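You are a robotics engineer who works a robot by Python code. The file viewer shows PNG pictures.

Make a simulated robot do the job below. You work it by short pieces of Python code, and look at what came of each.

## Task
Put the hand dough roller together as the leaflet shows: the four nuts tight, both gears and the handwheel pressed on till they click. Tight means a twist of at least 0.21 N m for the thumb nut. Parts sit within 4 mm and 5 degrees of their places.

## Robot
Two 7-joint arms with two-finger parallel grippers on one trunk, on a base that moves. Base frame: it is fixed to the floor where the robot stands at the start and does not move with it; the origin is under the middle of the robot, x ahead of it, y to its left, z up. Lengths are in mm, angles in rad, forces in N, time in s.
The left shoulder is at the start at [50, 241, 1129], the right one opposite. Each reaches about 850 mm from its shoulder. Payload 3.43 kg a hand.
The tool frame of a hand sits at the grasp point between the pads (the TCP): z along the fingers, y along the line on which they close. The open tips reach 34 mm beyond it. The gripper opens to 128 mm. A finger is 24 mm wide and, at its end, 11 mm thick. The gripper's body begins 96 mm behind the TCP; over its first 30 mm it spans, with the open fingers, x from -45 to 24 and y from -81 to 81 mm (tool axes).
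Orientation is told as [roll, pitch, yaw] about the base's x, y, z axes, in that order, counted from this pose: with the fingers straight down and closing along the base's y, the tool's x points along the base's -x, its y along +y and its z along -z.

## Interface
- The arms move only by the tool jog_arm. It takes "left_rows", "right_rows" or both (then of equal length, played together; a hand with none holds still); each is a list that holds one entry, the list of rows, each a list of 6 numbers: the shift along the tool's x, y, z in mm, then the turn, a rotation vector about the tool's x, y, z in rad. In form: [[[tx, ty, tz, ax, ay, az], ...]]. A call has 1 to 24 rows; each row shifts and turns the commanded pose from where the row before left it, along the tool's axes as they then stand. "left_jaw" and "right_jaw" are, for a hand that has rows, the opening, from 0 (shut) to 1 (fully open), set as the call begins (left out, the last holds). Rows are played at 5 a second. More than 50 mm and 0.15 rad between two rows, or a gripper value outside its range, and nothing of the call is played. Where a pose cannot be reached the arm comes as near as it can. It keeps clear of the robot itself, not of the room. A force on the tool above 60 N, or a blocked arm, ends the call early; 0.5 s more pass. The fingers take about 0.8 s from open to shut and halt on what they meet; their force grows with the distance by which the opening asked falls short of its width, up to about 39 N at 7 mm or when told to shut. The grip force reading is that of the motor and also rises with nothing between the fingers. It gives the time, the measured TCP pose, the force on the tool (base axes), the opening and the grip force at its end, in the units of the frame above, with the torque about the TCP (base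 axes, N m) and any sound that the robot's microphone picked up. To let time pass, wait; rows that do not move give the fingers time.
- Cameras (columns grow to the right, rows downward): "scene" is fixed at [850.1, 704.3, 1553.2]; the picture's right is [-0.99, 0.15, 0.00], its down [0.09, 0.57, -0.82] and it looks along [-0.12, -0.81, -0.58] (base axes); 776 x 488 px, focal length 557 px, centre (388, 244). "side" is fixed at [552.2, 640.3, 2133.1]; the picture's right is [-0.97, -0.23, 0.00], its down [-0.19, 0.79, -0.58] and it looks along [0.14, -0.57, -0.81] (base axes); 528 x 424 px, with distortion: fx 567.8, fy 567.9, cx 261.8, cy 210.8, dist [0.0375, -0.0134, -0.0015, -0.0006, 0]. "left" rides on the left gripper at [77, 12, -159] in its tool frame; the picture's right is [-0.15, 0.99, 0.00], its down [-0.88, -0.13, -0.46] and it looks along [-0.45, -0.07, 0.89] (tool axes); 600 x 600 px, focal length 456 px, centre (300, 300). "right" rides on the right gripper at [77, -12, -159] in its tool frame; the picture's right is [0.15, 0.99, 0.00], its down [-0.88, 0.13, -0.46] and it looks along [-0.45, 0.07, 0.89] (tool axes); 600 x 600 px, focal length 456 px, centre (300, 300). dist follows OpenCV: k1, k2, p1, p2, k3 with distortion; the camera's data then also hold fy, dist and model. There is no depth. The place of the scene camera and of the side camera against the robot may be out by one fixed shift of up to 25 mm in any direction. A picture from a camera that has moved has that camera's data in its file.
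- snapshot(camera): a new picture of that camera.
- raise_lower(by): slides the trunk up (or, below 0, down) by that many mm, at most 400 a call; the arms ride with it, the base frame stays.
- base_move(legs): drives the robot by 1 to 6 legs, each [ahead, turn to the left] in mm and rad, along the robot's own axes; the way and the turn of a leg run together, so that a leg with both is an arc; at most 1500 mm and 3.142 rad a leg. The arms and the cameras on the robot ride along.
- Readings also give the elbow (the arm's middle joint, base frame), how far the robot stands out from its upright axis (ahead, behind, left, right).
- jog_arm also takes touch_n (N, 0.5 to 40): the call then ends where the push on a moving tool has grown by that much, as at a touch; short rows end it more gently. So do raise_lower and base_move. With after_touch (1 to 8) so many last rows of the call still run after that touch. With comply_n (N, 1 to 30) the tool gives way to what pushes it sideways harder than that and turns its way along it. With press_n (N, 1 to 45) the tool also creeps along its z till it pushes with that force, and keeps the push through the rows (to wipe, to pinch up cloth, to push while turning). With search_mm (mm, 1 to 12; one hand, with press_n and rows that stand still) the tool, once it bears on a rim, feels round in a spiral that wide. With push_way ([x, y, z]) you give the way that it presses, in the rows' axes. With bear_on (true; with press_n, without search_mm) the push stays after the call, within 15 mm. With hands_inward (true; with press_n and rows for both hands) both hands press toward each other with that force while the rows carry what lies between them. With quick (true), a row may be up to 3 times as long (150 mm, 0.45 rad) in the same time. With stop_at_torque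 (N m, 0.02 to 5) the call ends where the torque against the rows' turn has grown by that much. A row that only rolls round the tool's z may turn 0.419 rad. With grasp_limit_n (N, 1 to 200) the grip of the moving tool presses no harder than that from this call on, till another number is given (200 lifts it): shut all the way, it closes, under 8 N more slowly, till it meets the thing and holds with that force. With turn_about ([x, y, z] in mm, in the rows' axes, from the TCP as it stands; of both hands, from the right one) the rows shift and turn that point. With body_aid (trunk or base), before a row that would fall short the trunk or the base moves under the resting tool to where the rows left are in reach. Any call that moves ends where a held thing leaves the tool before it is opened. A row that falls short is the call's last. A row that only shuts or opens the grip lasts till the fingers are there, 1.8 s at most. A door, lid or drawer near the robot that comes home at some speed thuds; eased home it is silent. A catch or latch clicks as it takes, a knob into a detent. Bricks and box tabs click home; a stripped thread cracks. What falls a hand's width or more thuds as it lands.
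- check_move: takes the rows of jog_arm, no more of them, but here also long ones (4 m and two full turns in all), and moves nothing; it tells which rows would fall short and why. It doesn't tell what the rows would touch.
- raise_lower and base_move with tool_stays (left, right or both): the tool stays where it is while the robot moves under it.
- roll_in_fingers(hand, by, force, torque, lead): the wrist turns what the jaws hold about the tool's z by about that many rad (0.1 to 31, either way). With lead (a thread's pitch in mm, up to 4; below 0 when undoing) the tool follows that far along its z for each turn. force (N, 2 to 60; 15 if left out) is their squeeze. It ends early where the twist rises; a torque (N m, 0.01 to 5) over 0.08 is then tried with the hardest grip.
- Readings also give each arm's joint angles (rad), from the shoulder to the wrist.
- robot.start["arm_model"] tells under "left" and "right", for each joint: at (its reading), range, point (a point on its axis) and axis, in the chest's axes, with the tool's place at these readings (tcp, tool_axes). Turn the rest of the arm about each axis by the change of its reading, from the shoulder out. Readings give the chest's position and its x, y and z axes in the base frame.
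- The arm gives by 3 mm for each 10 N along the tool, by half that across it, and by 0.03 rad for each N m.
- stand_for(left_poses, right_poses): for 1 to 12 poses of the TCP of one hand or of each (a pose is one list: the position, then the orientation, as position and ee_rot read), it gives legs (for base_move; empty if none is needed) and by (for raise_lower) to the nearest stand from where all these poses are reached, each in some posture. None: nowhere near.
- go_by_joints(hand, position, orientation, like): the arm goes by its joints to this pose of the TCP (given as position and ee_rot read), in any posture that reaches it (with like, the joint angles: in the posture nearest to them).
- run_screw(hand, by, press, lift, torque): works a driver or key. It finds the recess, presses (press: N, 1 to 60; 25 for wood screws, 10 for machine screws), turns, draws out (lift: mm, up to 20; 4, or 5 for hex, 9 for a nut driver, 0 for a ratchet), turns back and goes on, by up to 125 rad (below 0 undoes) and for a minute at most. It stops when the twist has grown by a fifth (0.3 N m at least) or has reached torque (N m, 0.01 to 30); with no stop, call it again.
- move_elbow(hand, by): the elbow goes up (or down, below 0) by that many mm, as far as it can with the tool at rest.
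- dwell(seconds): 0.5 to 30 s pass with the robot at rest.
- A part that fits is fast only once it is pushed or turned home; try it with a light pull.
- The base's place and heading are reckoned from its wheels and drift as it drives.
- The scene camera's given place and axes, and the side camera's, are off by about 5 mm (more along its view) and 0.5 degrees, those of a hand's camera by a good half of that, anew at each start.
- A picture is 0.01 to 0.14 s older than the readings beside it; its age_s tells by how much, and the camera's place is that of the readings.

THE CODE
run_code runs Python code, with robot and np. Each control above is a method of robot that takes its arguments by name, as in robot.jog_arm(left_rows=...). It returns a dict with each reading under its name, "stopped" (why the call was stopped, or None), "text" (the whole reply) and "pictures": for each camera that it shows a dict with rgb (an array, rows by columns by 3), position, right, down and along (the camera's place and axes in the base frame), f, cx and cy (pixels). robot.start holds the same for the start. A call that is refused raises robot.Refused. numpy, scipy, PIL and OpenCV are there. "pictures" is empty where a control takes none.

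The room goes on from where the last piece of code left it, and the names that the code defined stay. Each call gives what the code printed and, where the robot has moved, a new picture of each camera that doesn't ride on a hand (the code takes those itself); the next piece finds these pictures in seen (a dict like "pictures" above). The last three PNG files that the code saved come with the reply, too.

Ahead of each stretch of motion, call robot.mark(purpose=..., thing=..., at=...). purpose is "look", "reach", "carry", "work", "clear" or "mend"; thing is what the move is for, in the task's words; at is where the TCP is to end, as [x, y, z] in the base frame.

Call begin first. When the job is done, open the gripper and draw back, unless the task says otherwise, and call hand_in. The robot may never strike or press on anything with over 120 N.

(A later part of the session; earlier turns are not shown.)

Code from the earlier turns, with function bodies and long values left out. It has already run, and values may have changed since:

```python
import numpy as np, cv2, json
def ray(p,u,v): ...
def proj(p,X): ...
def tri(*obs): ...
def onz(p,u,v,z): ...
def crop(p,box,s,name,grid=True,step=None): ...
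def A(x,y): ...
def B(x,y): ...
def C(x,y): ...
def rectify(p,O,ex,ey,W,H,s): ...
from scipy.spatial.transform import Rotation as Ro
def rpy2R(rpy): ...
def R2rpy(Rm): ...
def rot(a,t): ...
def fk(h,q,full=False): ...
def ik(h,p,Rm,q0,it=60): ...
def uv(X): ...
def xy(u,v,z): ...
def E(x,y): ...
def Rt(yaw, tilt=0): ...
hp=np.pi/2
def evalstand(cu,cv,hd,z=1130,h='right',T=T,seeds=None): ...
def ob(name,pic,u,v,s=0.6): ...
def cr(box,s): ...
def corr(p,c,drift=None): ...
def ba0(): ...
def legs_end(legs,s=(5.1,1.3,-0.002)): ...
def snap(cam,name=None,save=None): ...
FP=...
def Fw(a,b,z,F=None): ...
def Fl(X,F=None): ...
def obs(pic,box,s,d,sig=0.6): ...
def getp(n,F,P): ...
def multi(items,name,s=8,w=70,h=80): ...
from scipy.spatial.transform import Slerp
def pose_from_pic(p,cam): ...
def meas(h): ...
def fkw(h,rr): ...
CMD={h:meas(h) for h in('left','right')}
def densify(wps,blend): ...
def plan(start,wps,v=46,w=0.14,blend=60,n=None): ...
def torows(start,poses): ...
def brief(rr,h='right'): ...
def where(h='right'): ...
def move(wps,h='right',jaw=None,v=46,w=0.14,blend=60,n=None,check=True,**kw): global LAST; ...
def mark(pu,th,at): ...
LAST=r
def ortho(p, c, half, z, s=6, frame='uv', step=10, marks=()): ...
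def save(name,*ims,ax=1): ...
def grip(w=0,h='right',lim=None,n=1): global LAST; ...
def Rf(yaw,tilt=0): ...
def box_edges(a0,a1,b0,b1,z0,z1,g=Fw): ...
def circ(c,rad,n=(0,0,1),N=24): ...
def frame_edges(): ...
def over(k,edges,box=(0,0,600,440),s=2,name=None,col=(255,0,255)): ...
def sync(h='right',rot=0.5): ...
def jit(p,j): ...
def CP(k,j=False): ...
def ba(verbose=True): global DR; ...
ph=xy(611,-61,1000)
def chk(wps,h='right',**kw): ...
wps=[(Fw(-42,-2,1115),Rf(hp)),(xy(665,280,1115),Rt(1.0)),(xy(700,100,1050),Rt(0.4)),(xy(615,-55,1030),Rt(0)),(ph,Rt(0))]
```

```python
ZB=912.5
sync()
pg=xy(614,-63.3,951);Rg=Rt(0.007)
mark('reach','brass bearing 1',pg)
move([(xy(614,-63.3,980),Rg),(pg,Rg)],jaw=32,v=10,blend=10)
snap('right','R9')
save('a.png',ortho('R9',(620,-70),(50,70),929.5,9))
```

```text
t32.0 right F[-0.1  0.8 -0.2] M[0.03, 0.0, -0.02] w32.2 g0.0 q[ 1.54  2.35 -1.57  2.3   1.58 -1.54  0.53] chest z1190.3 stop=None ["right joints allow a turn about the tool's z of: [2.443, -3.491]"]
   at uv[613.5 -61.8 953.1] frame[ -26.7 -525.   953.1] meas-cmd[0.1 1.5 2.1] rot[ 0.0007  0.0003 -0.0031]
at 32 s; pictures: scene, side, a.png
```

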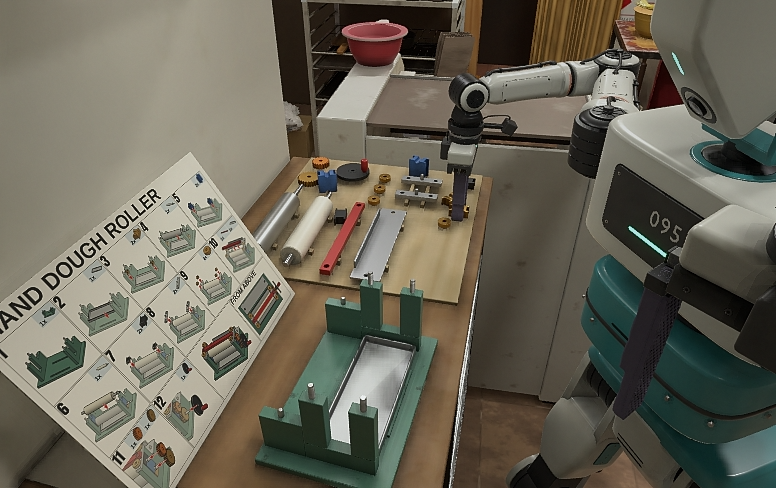

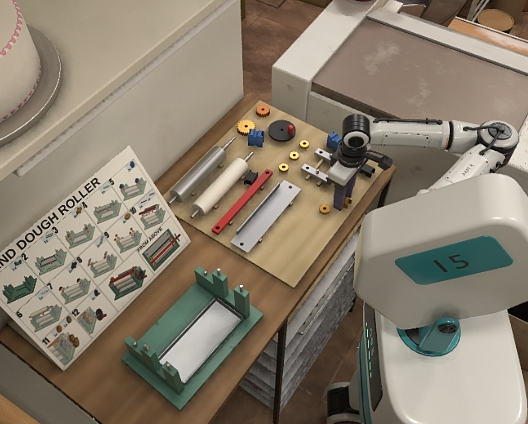

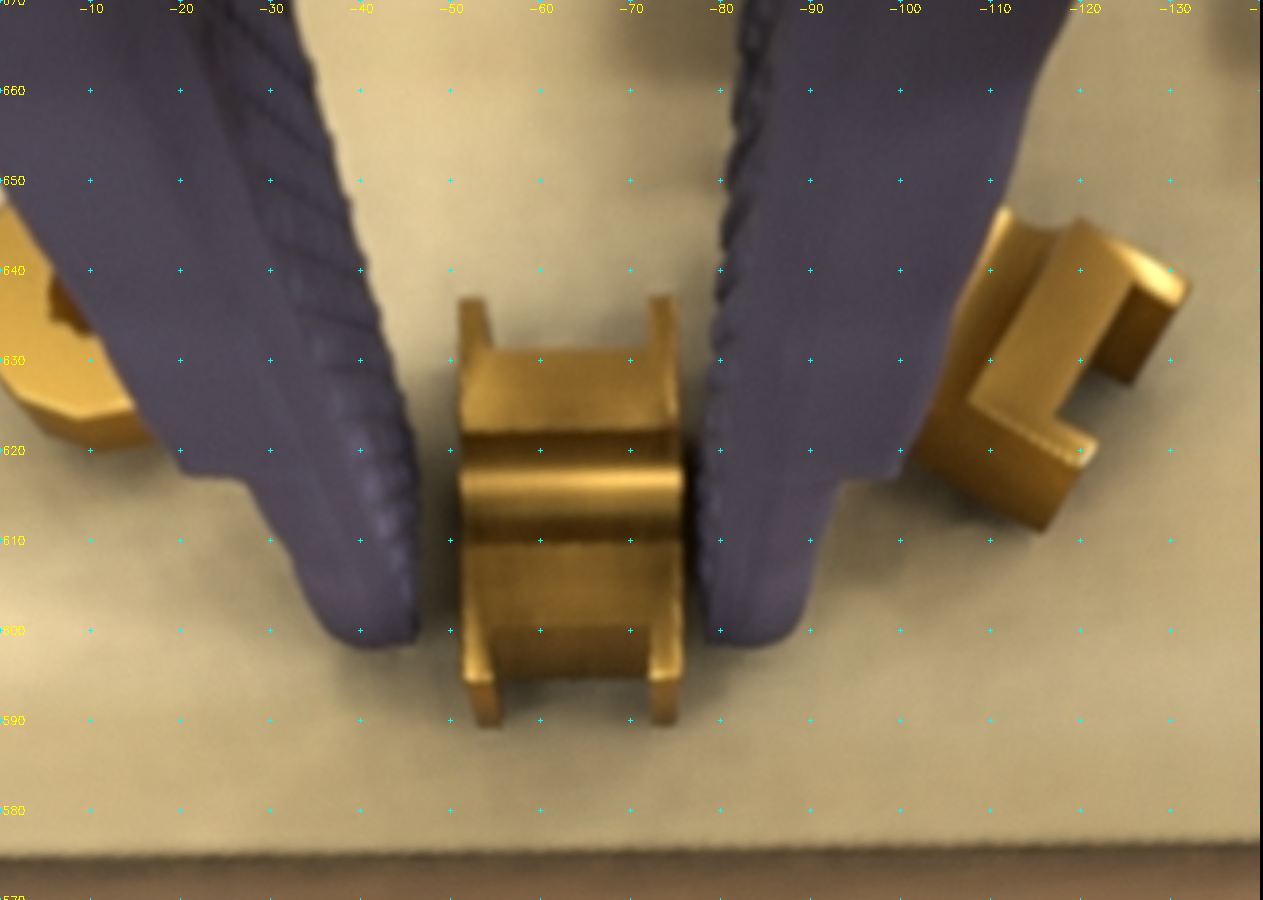

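```python
def est(h='right'):
    p,Rm=meas(h);p2=np.array(LAST[h+'_position']);R2=rpy2R(LAST[h+'_ee_rot']);p3,R3=fkw(h,LAST)
    return (p,Rm),(p2,R2),(p3,R3)
def where(h='right'):
    es=est(h);p,Rm=es[0]
    print(f"   at uv{uv(p).round(1)} frame{Fl(p).round(1)} -cmd(uv):",*[f"{uv(a-CMD[h][0]).round(1)}{(Ro.from_matrix(b@CMD[h][1].T).as_rotvec()*1000).round().astype(int)}" for a,b in es]);return p,Rm
def soft(h='right',g=0.5):
    es=est(h)[:2];p=np.mean([e[0] for e in es],0);e=np.mean([Ro.from_matrix(e[1]@CMD[h][1].T).as_rotvec() for e in es],0)
    CMD[h]=(CMD[h][0]+g*(p-CMD[h][0]),Ro.from_rotvec(e*g*0.6).as_matrix()@CMD[h][1])
grip(0);where();snap('right','R10');soft()
save('a.png',ortho('R10',(620,-70),(50,70),930,9))
```

```text
t32.8 right F[-0.8 -0.5 -0.2] M[-0.03, 0.03, -0.04] w23.8 g39.1 q[ 1.54  2.35 -1.57  2.3   1.58 -1.54  0.53] chest z1190.3 stop=None ["right joints allow a turn about the tool's z of: [2.443, -3.491]"]
   at uv[613.6 -61.9 953.2] frame[ -26.7 -525.   953.2] -cmd(uv): [-0.4  1.4  2.2][ 0  0 -3] [-1.9  2.   1.6][ 1 -1 -3] [-1.3  2.8  1.4][ 2  0 -3]
at 33 s; pictures: scene, side, a.png
```

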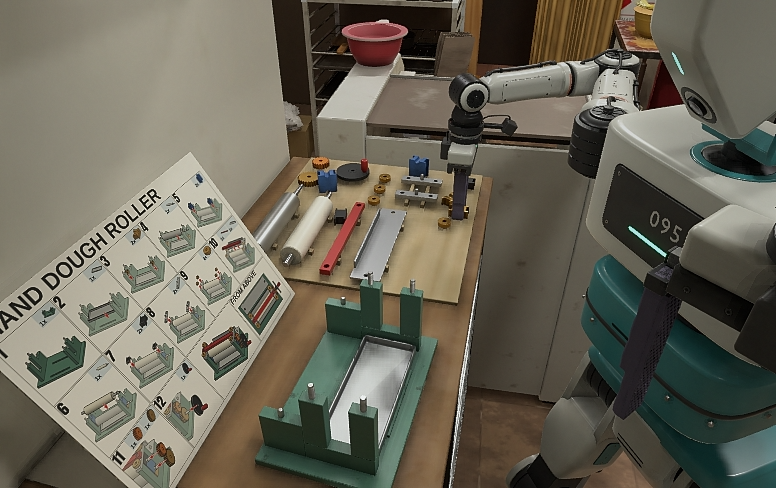

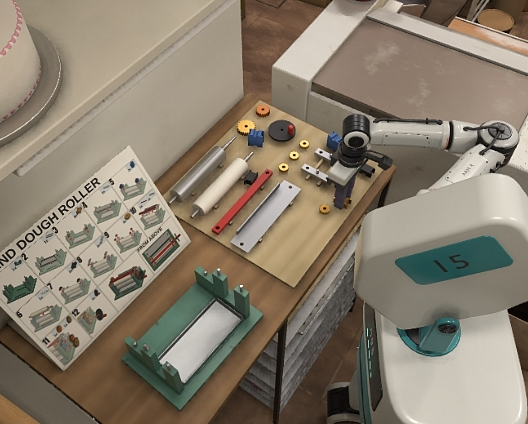

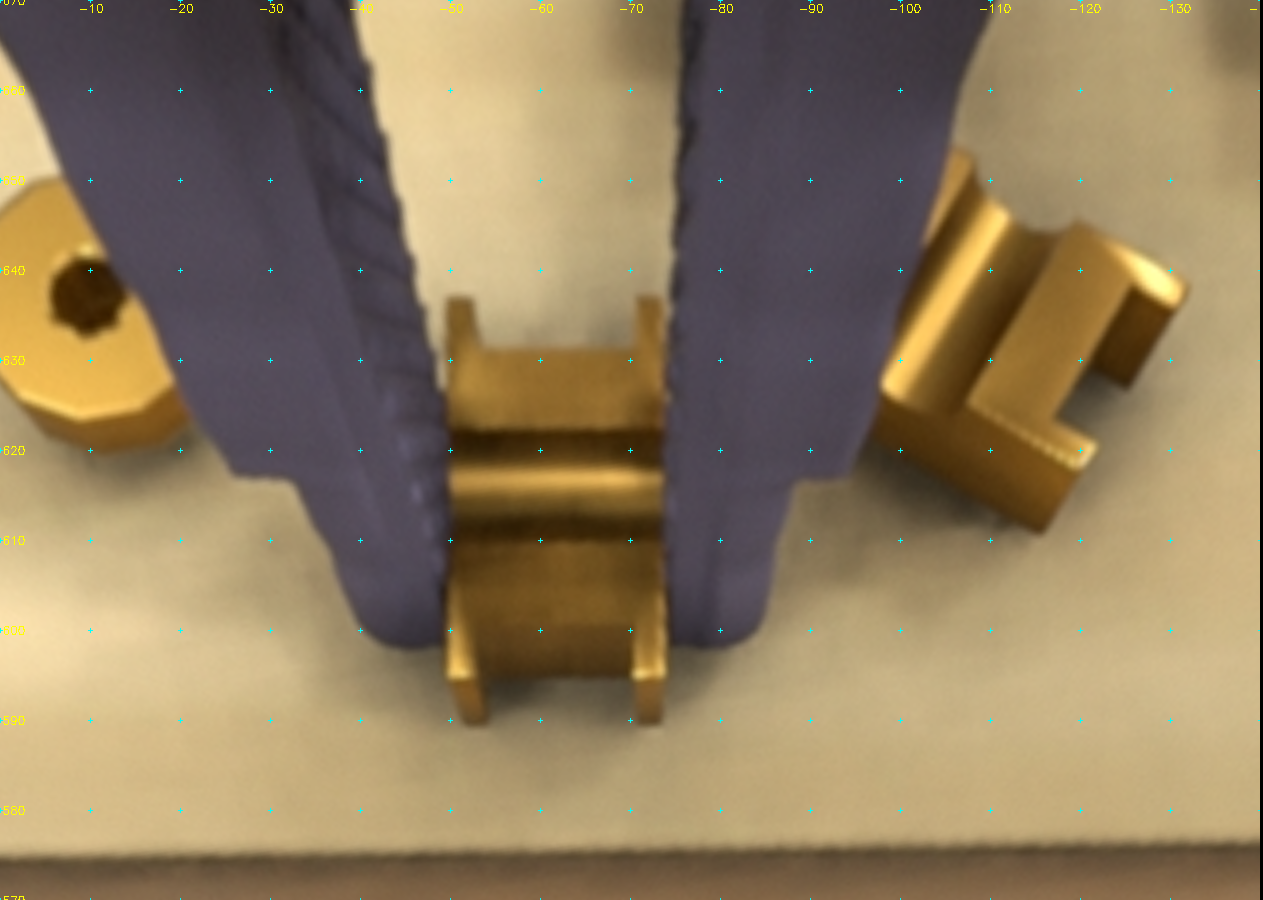

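```python
BW=FP['bw']
ph=Fw(-1.5,BW,1080)
mark('carry','brass bearing 1',Fw(-1.5,BW,991))
wps=[(xy(616,-60,1030),Rg),(xy(700,100,1060),Rt(0)),(xy(675,280,1120),Rf(0)),(Fw(-1.5,BW,1120),Rf(0)),(ph,Rf(0))]
if chk(wps,blend=[40,90,60,20]):
    move(wps,blend=[40,90,60,20])
    snap('right','R11');over('R11',frame_edges(),(150,120,450,420),4,'a.png')
    save('b.png',ortho('R11',(-5,BW),(55,45),FP['zp'],10,'f'))
```

```text
19 every row is in reach
t37.0 right F[ 0.3  0.4 -0.7] M[0.0, -0.02, 0.02] w23.8 g38.7 q[ 1.81  0.08 -1.56  1.01  1.76 -1.73  1.58] chest z1193.1 stop=None ["right joints allow a turn about the tool's z of: [1.396, -4.538]"]
   at uv[ 668.4  569.6 1082. ] frame[  -4.4  108.4 1082. ] -cmd(uv): [-3.  -1.6  2. ][-1 -1  0] [-2.2 -2.8  2.6][ 0 -3  1] [-3.2 -1.8  1.6][-2 -1  0]
at 37 s; pictures: scene, side, a.png, b.png
```

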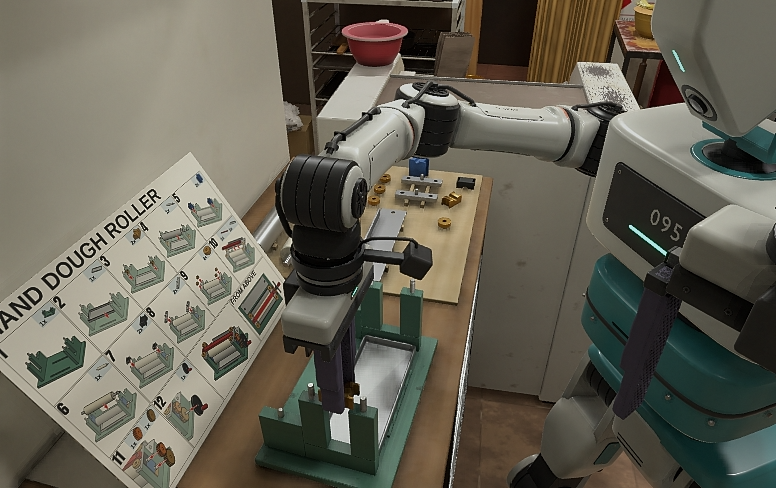

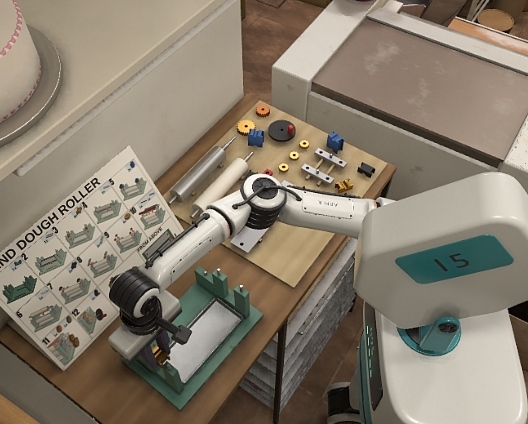

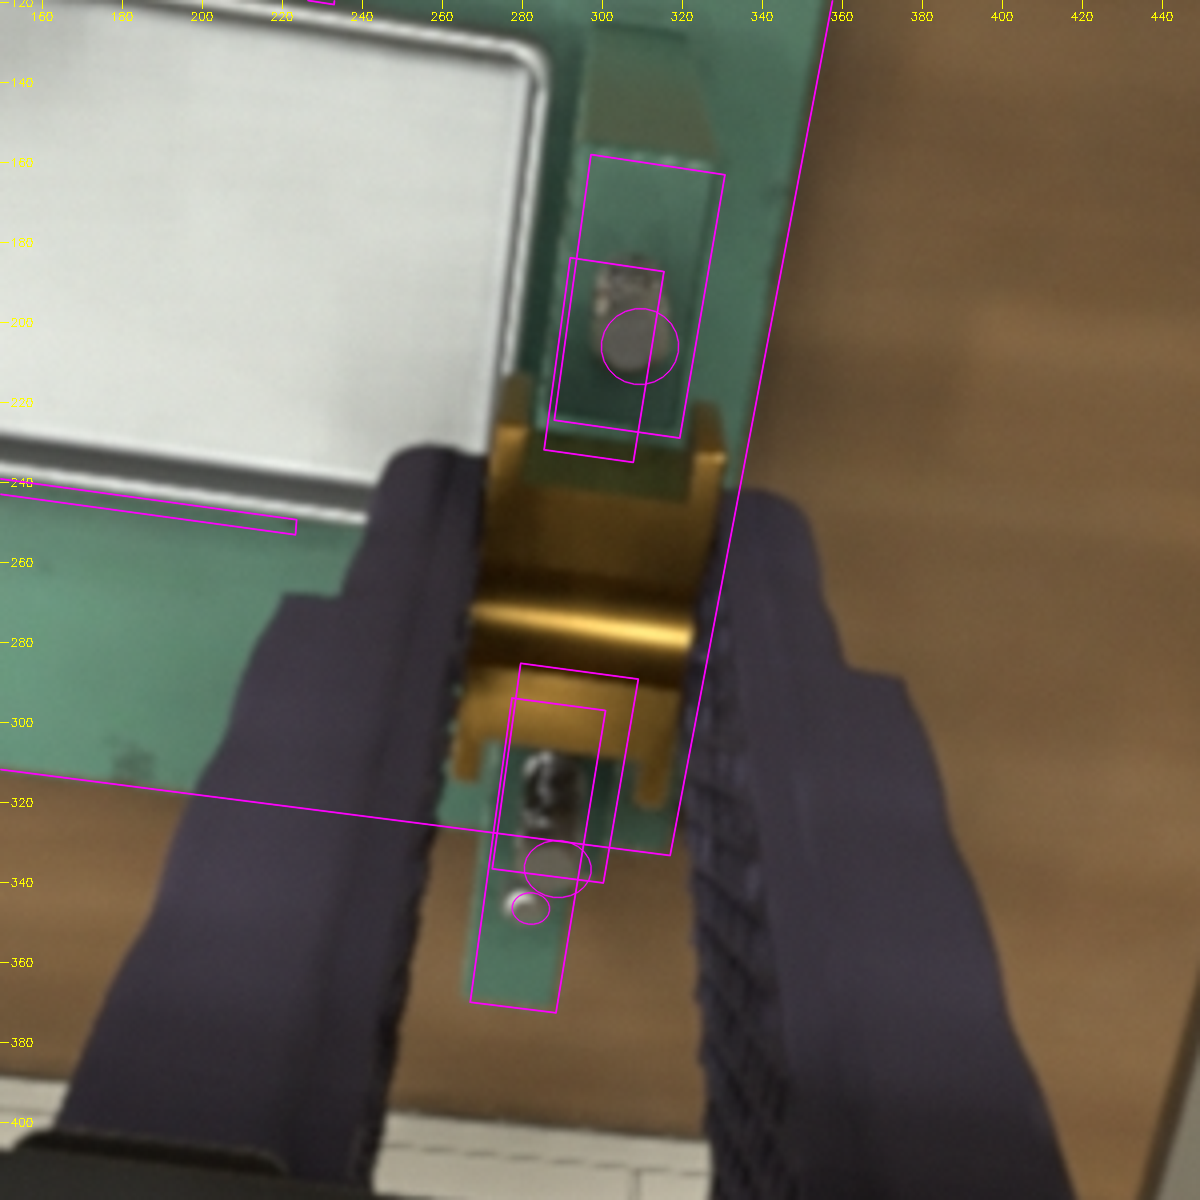

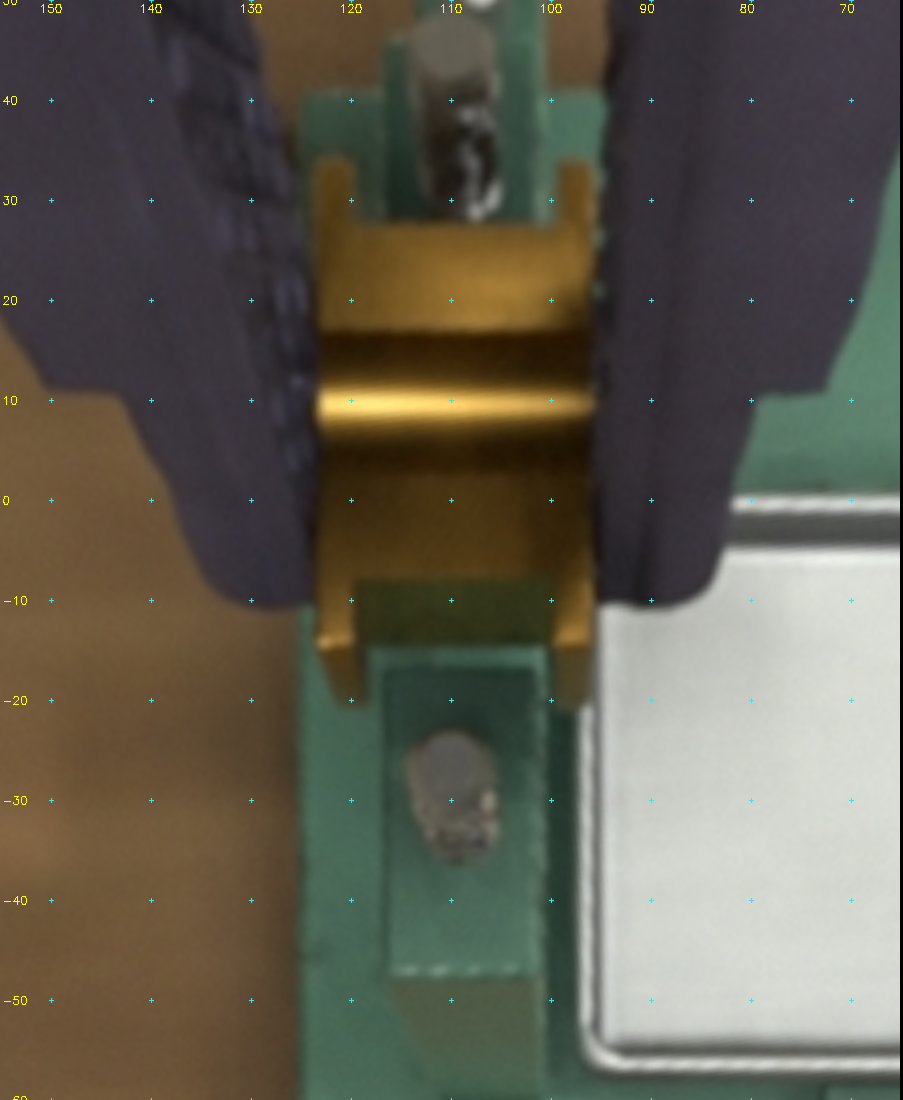

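```python
def obso(pic,name,a,b,z,frame='f',sig=0.8):
    X=Fw(a,b,z) if frame=='f' else xy(a,b,z);ob(name,pic,*proj(CP(pic),X)[0],sig)
def fd(da,db,dz): return Fw(da,db,dz)-Fw(0,0,0)
zp=FP['zp']
for n,a,b in (('=-pa,bw-tw,zp',-47.1,101.3),('=-pa,bw+tw,zp',-47.3,116.5),('=-sa,bw-tw,zp',-16.6,101.3),('=-sa,bw+tw,zp',-16.6,116.8),('=-st,bw,zst',-27.3,110.2),('=st,bw,zst',44.6,109.9)): obso('R11',n,a,b,zp)
soft()
p0=CMD['right'][0];Rc=CMD['right'][1]
move([(p0+fd(1.3,1.0,-3),Rc),(p0+fd(1.3,1.0,-98),Rc)],v=9,blend=1.5,touch_n=5)
snap('right','R12');over('R12',frame_edges(),(150,60,450,420),3.4,'a.png');
```

```text
t39.5 right F[-2.  -3.3 -1.1] M[-0.02, 0.01, -0.01] w23.8 g38.8 q[ 1.74  0.09 -1.57  1.03  1.71 -1.68  1.58] chest z1193.1 stop=stopped in row 6 (right hand): the force on the tool changed by as much as was asked; the commanded pose now lies on the row's line, as far along as the tool got ["right joints allow a turn about the tool's z of: [1.396, -4.538]", "stopped in row 6 (right hand): the force on the tool changed by as much as was asked; the commanded pose now lies on the row's line, as far along as the tool got"]
   at uv[ 672.   571.3 1042.9] frame[  -0.9  110.3 1042.9] -cmd(uv): [0. 0. 0.][0 0 0] [ 0.5 -1.2  0.7][-2 -1 -1] [-0.1 -0.4  0.7][-1 -1 -1]
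at 39 s; pictures: scene, side, a.png
```

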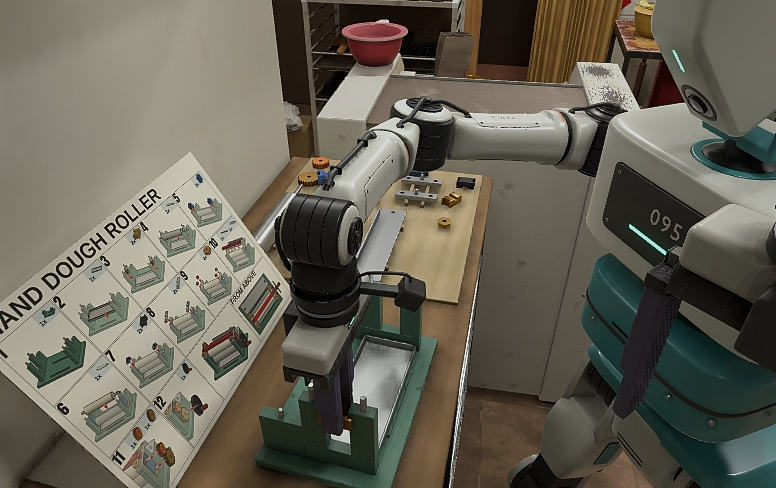

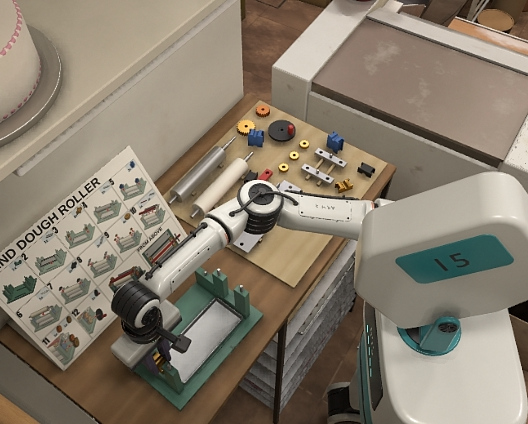

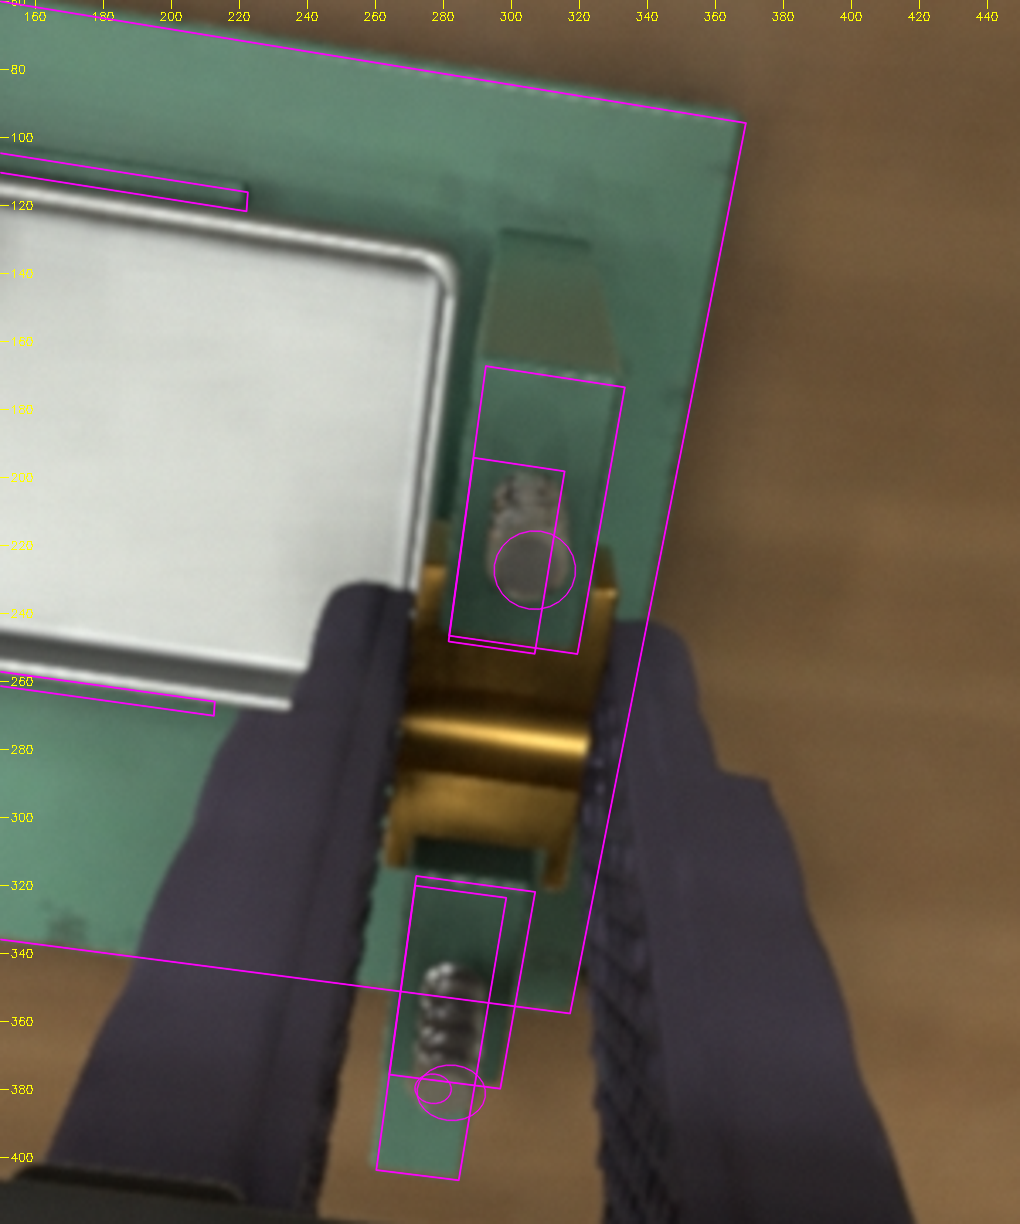

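```python
p0=CMD['right'][0]
move([(p0+fd(-0.3,-1.1,-4),Rf(0)),(p0+fd(-0.3,-1.1,-60),Rf(0))],v=9,blend=1.5,touch_n=8)
snap('right','R13');over('R13',frame_edges(),(150,60,450,420),3.4,'a.png');
```

```text
t42.8 right F[-2.3 -3.2  0.1] M[-0.15, 0.08, 0.04] w23.8 g38.7 q[ 1.65  0.11 -1.6   1.09  1.65 -1.59  1.61] chest z1193.0 stop=stopped in row 9 (right hand): the force on the tool changed by as much as was asked; the commanded pose now lies on the row's line, as far along as the tool got ["right joints allow a turn about the tool's z of: [1.396, -4.538]", "stopped in row 9 (right hand): the force on the tool changed by as much as was asked; the commanded pose now lies on the row's line, as far along as the tool got"]
   at uv[671.2 571.1 988.8] frame[ -1.7 110.  988.8] -cmd(uv): [0. 0. 0.][0 0 0] [ 0.2 -0.3 -0.4][-1 -2  0] [ 0.1 -0.3 -0. ][1 2 1]
at 43 s; pictures: scene, side, a.png
```

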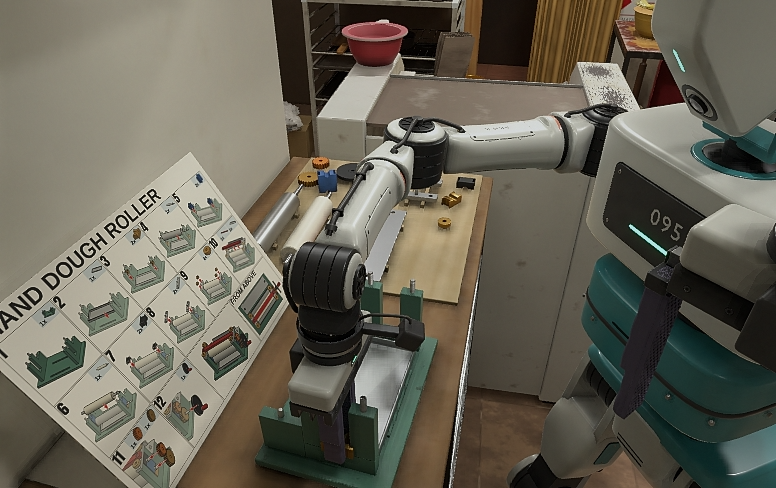

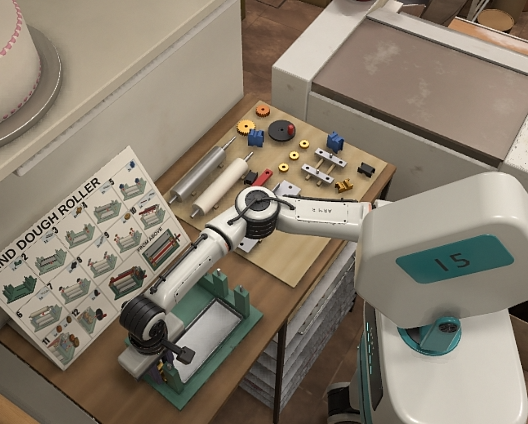

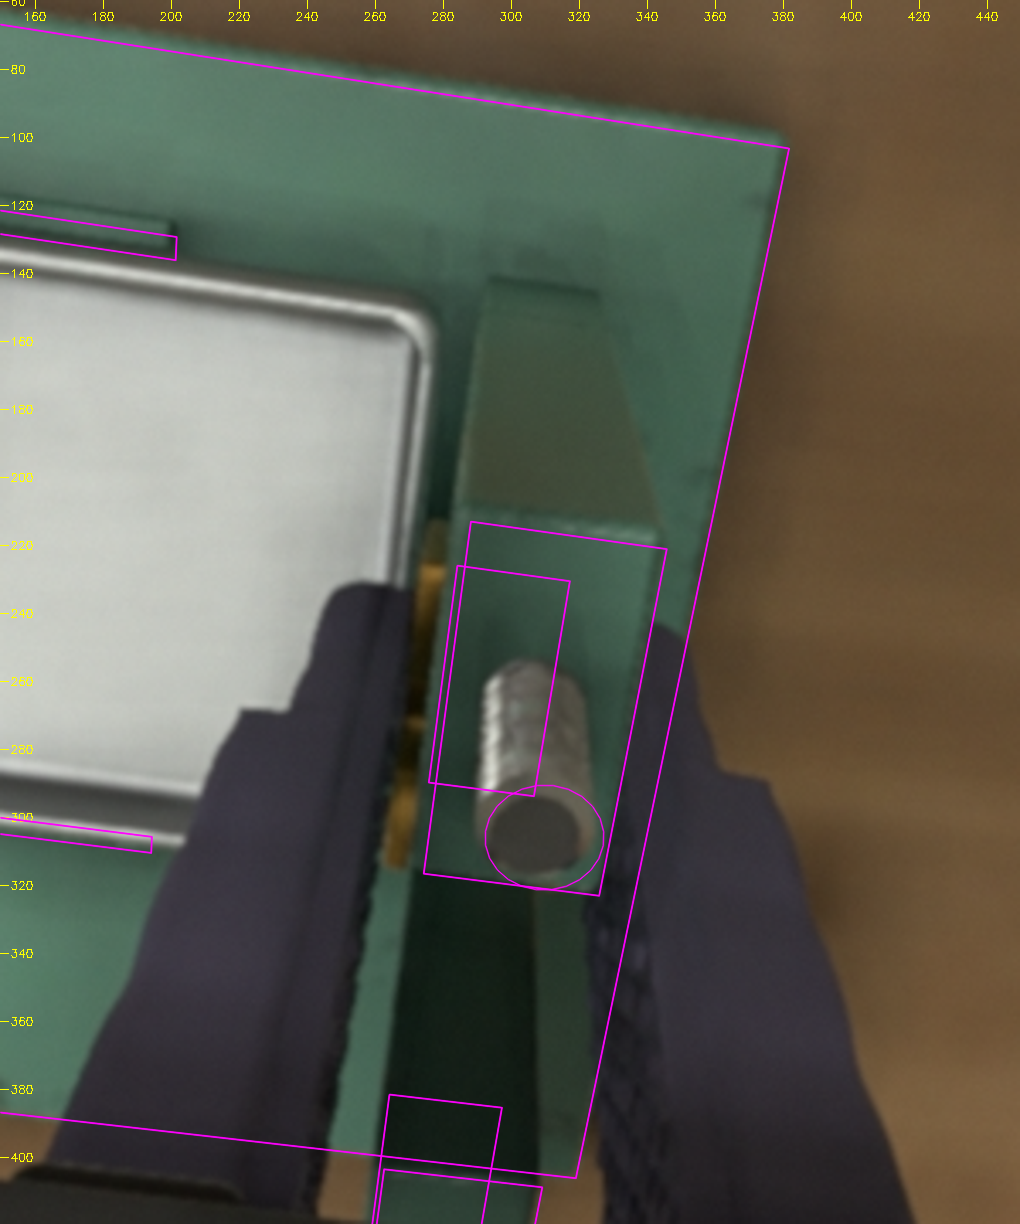

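```python
obs('R13',(150,60),3.4,{'=af,bl,zb':(786,137),'=-pa,bw-tw,zb':(490,277),'=-pa,bw+tw,zb':(599,291),'=-pa,bw-tw,zp':(458,511),'=-pa,bw+tw,zp':(660,537),'=-st,bw,zst':(534,835),'=-ra,rb,zr':(170,232)},0.8)
obs('R12',(150,60),3.4,{'=af,bl,zb':(744,115),'=-pa,bw-tw,zp':(480,361),'=-pa,bw+tw,zp':(620,380),'=-st,bw,zst':(527,565),'=ae,bw-tw,zsh':(369,1164)},0.8)
ba()
mark('clear','brass bearing 1',Fw(-1.5,BW,1110))
grip(34)
p0=CMD['right'][0]
Rg=Rt(1.041);ph=xy(637.8,-107.5,995)
mark('reach','brass bearing 2',xy(637.8,-107.5,951))
wps=[(p0+[0,0,135],Rf(0)),(xy(675,280,1115),Rt(0.3)),(xy(700,90,1050),Rt(0.7)),(ph+[0,0,40],Rg),(ph,Rg)]
if chk(wps,blend=[30,60,90,25]):
    move(wps,blend=[30,60,90,25])
    snap('right','R14');save('a.png',ortho('R14',(638,-108),(50,60),931.5,10))
```

```text
right [ 3.6562 -1.8262  1.2988 -0.003  -0.009  -0.0025] drift [-1.0369 -1.6986  0.0101] rms 0.51
{'x': 790.1, 'y': 179.9, 'psi': -0.4314, 'zb': 920.5, 'bw': 110.0, 'tw': 7.5, 'sa': 15.9, 'pa': 46.4, 'zp': 1033.7, 'zs': 951.5, 'zsh': 982.7, 'ae': 105.7, 'st': 31.9, 'zst': 1055.2, 'ap': 77.7, 'zpin': 994.3, 'af': -69.8, 'ab': 108.8, 'bl': 139.4, 'ra': 46.3, 'rb': 59.5, 'zr': 925.5}
  out ('=pa,bw-tw,zsh', 'R1') [ 1.8 -2.2]
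{'R5': [-0.2, -0.5, -0.3], 'R6': [-0.9, -0.4, 0.2], 'R11': [0.3, 0.3, 0.1], 'R12': [0.1, 0.0, 0.2], 'R13': [0.6, -0.2, -0.3]}
t44.0 right F[-1.   0.3  0.2] M[0.0, -0.02, 0.0] w33.7 g0.1 q[ 1.65  0.12 -1.6   1.09  1.65 -1.59  1.62] chest z1193.1 stop=None ["right joints allow a turn about the tool's z of: [1.396, -4.538]"]
21 every row is in reach
t48.7 right F[-0.5  0.4  0.7] M[0.0, -0.02, 0.02] w33.7 g0.0 q[ 1.46  2.34 -1.42  2.11  1.67 -1.6  -0.68] chest z1192.6 stop=None ["right joints allow a turn about the tool's z of: [3.665, -2.269]"]
   at uv[ 634.9 -107.8  990. ] frame[  -2.9 -569.5  990. ] -cmd(uv): [-2.9 -0.3 -5. ][ 2 -2 -1] [-2.6 -0.4 -4.4][-1  1 -1] [-2.8 -0.4 -4.6][ 2  0 -2]
at 49 s; pictures: scene, side, a.png
```

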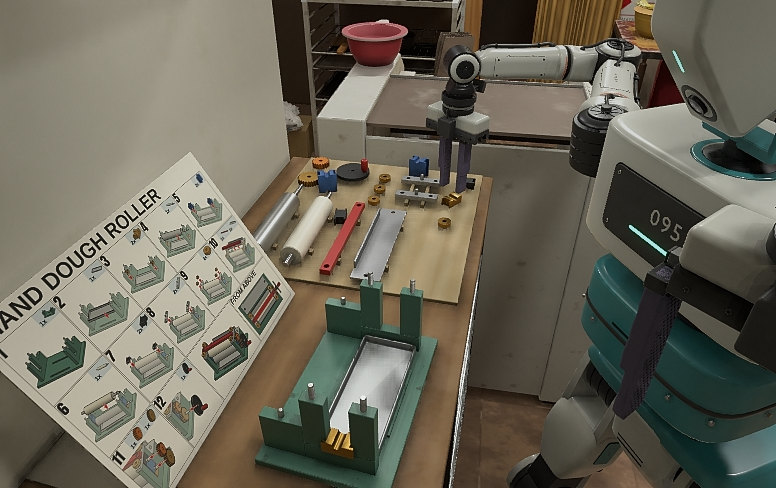

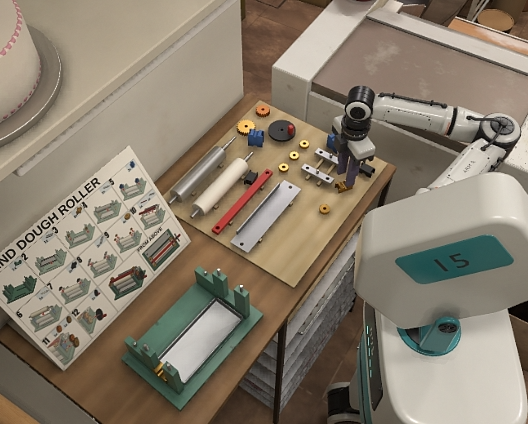

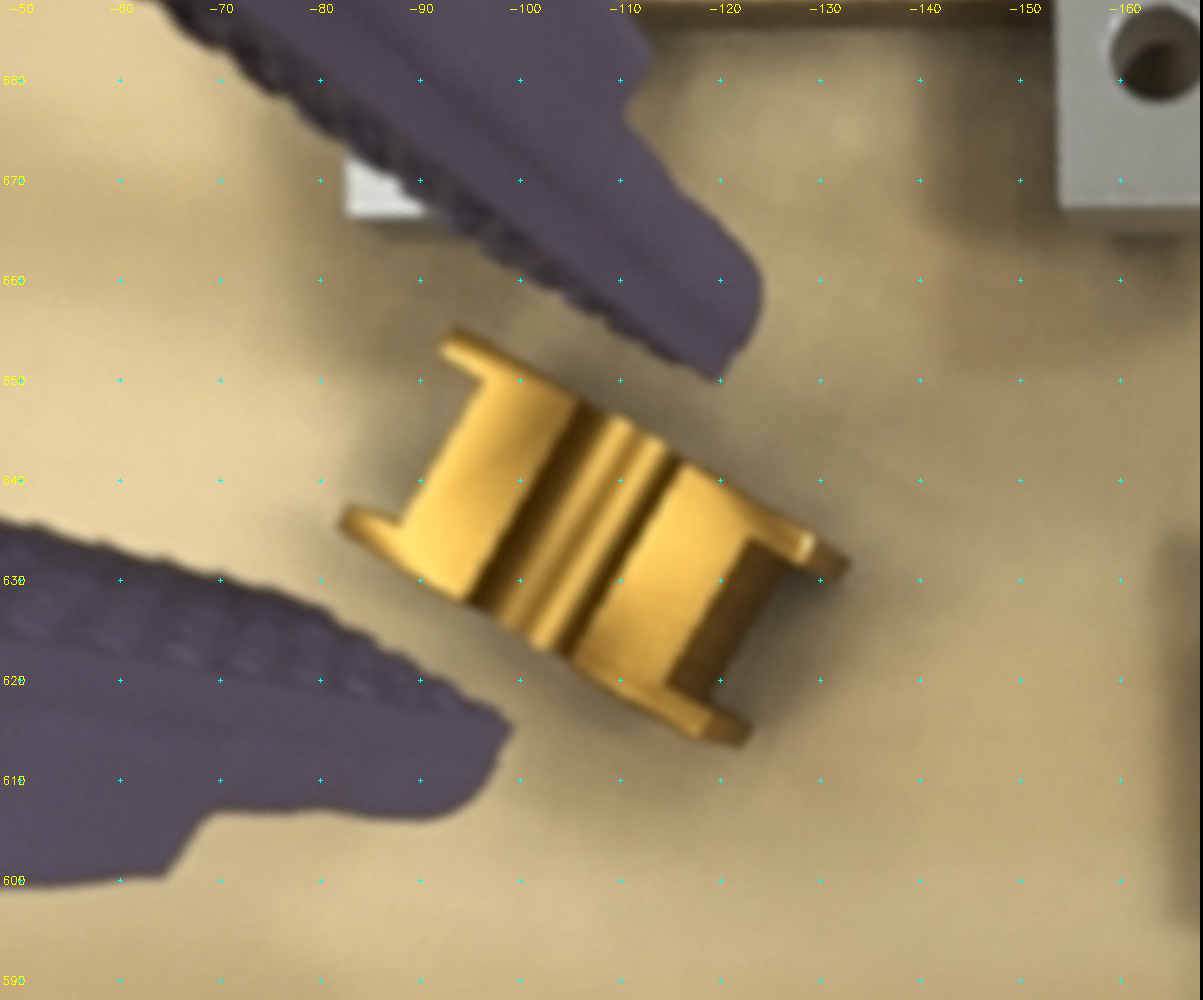

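```python
def move(wps,h='right',jaw=None,v=46,w=0.14,blend=60,n=None,check=True,slow=None,**kw):
    # slow=(mm,speed): the last mm of the path, straight down/in, are added as gentle rows
    global LAST
    if slow:
        pe,Re=wps[-1];pp=wps[-2][0] if len(wps)>1 else CMD[h][0];d=(pe-pp)/np.linalg.norm(pe-pp)
        poses=plan(CMD[h],list(wps[:-1])+[(pe-d*slow[0],Re)],v,w,blend,n)
        k=int(np.ceil(slow[0]/slow[1]));wt=np.linspace(1.35,0.65,k);wt=np.cumsum(wt)/wt.sum()
        poses+=[(pe-d*slow[0]*(1-t),Re) for t in wt]
    else: poses=plan(CMD[h],wps,v,w,blend,n)
    k=int(np.ceil(len(poses)/24));m=int(np.ceil(len(poses)/k))
    if check:
        c=robot.check_move(**{h+'_rows':[torows(CMD[h],poses[k-1::k]+(poses[-1:] if len(poses)%k else []))[:24]]})
        if 'short' in c['text']: print('CHECK',c['text']);raise RuntimeError('short')
    for i in range(0,len(poses),m):
        part=poses[i:i+m];rows=torows(CMD[h],part);a={h+'_rows':[rows]}
        if jaw is not None: a[h+'_jaw']=float(min(1,jaw/128))
        LAST=robot.jog_arm(**a,**kw);brief(LAST,h)
        if LAST['stopped']:
            pm=meas(h)[0];P=[CMD[h]]+part;best=None
            for (p1,R1),(p2,R2) in zip(P[:-1],P[1:]):
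                t=np.clip((pm-p1)@(p2-p1)/max((p2-p1)@(p2-p1),1e-9),0,1);x=p1+t*(p2-p1)
                if best is None or np.linalg.norm(x-pm)<best[0]: best=(np.linalg.norm(x-pm),x,Slerp([0,1],Ro.from_matrix([R1,R2]))(t).as_matrix())
            CMD[h]=best[1:];break
        CMD[h]=part[-1]
    return where(h)
def brief(rr,h='right'):
    extra=[l for l in rr['text'].split('\n') if not l.startswith(('clock','left_','right_','trunk','robot x','stands out','chest','right joints allow','left joints allow'))]
    print(f"t{rr['clock']} {h} F(a,b,z){Fl(np.array(rr[h+'_contact_force'])+Fw(0,0,0)).round(1)} M{Fl(np.array(rr[h+'_moment'])+Fw(0,0,0)).round(2)} w{rr[h+'_width']} g{rr[h+'_grip_force']} q{np.round(rr[h+'_joint angles'],2)}",[e[:160] for e in extra])
soft(g=0.85)
pg=xy(634.9,-105.6,952);Rg=Rt(1.049)
move([(pg+[0,0,24],Rg),(pg,Rg)],v=10,blend=8)
grip(0);where();snap('right','R15')
save('a.png',ortho('R15',(638,-108),(50,60),931.5,10))
```

```text
t50.3 right F(a,b,z)[0.1 0.2 0.6] M[-0.03 -0.   -0.01] w33.7 g0.2 q[ 1.46  2.33 -1.55  2.12  1.61 -1.48 -0.67] []
   at uv[ 636.7 -105.4  950.9] frame[  -1.3 -567.   950.9] -cmd(uv): [ 1.8  0.2 -1.1][ 0 -1 -2] [ 0.6 -0.3  0.9][ 1 -3 -1] [ 0.5  0.1 -0. ][ 2  0 -2]
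t51.0 right F(a,b,z)[-0.6  0.9  0.4] M[ 0.03 -0.02 -0.02] w23.7 g39.5 q[ 1.46  2.33 -1.55  2.12  1.61 -1.48 -0.67] []
   at uv[ 636.4 -105.4  951. ] frame[  -1.5 -567.   951. ] -cmd(uv): [ 1.5  0.2 -1. ][ 0 -1 -2] [ 0.4 -0.2  1. ][ 1 -3 -1] [ 0.4  0.1 -0. ][ 2  0 -2]
at 51 s; pictures: scene, side, a.png
```

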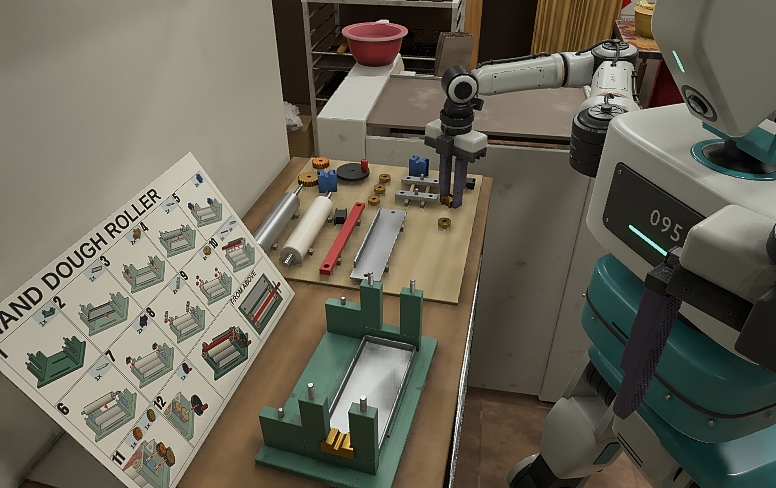

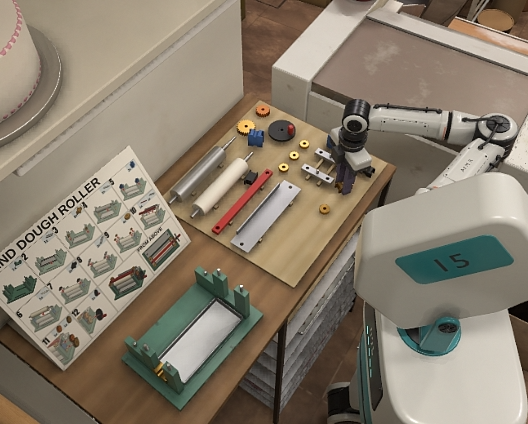

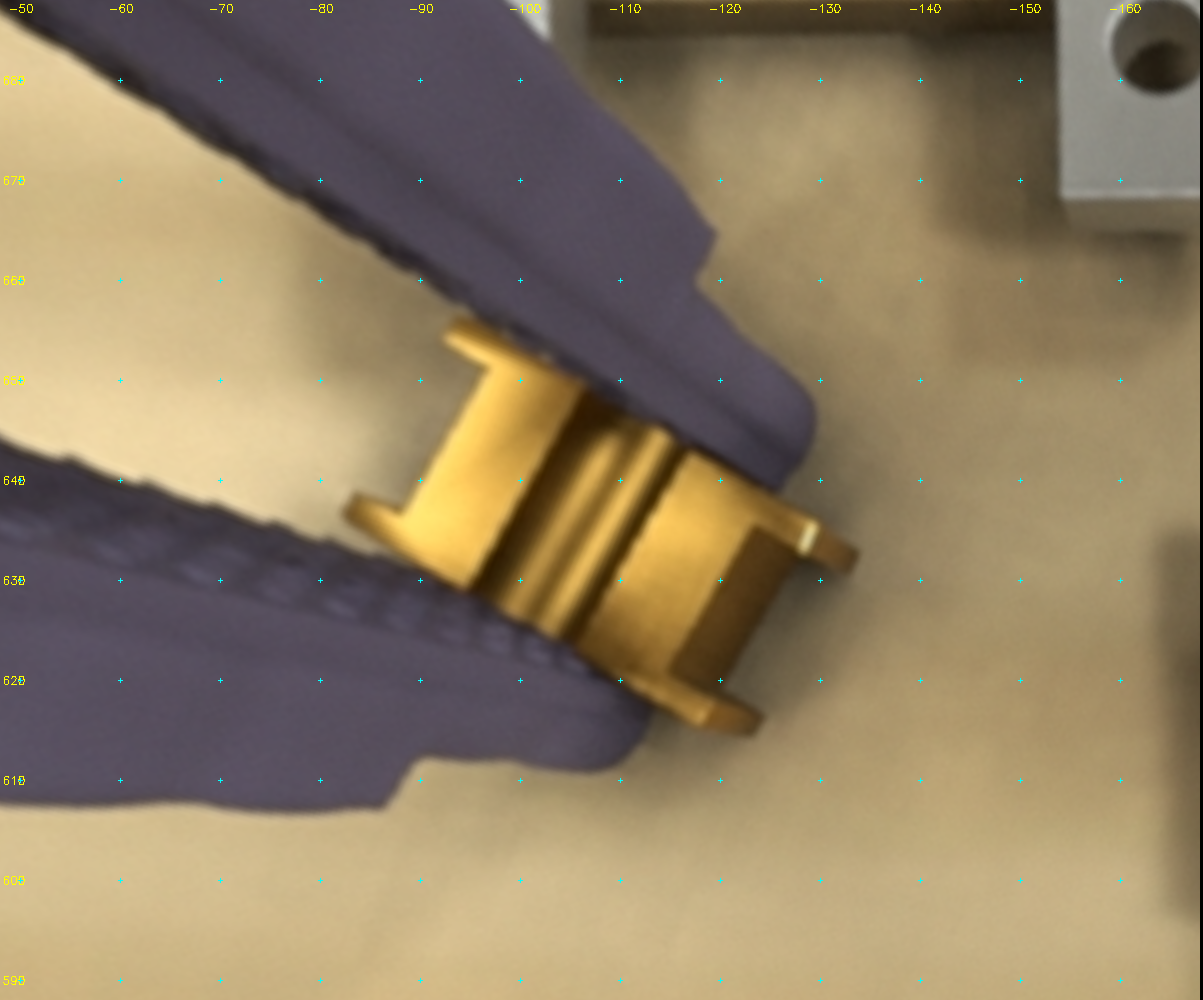

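```python
BW=FP['bw']
ph=Fw(0.4,-BW,1078)
mark('carry','brass bearing 2',Fw(0.4,-BW,989))
wps=[(pg+[0,0,80],Rg),(xy(700,90,1070),Rt(0.5)),(Fw(0.4,-BW-60,1122),Rf(0)),(Fw(0.4,-BW,1122),Rf(0)),(ph,Rf(0))]
move(wps,blend=[40,90,40,18],slow=(16,8))
snap('right','R16')
save('b.png',ortho('R16',(-5,-BW),(55,45),FP['zp'],10,'f'))
```

```text
t54.8 right F(a,b,z)[ 0.6  0.1 -1.2] M[-0.   -0.01  0.01] w23.7 g38.7 q[ 1.86  0.82 -1.53  1.89  1.84 -1.74  1.74] []
   at uv[ 666.   349.9 1079. ] frame[   5.1 -110.8 1079. ] -cmd(uv): [ 4.6 -1.   1. ][0 1 2] [ 3.5 -1.2  1.5][4 0 2] [ 2.6 -0.2  0.5][4 0 1]
at 55 s; pictures: scene, side, b.png
```

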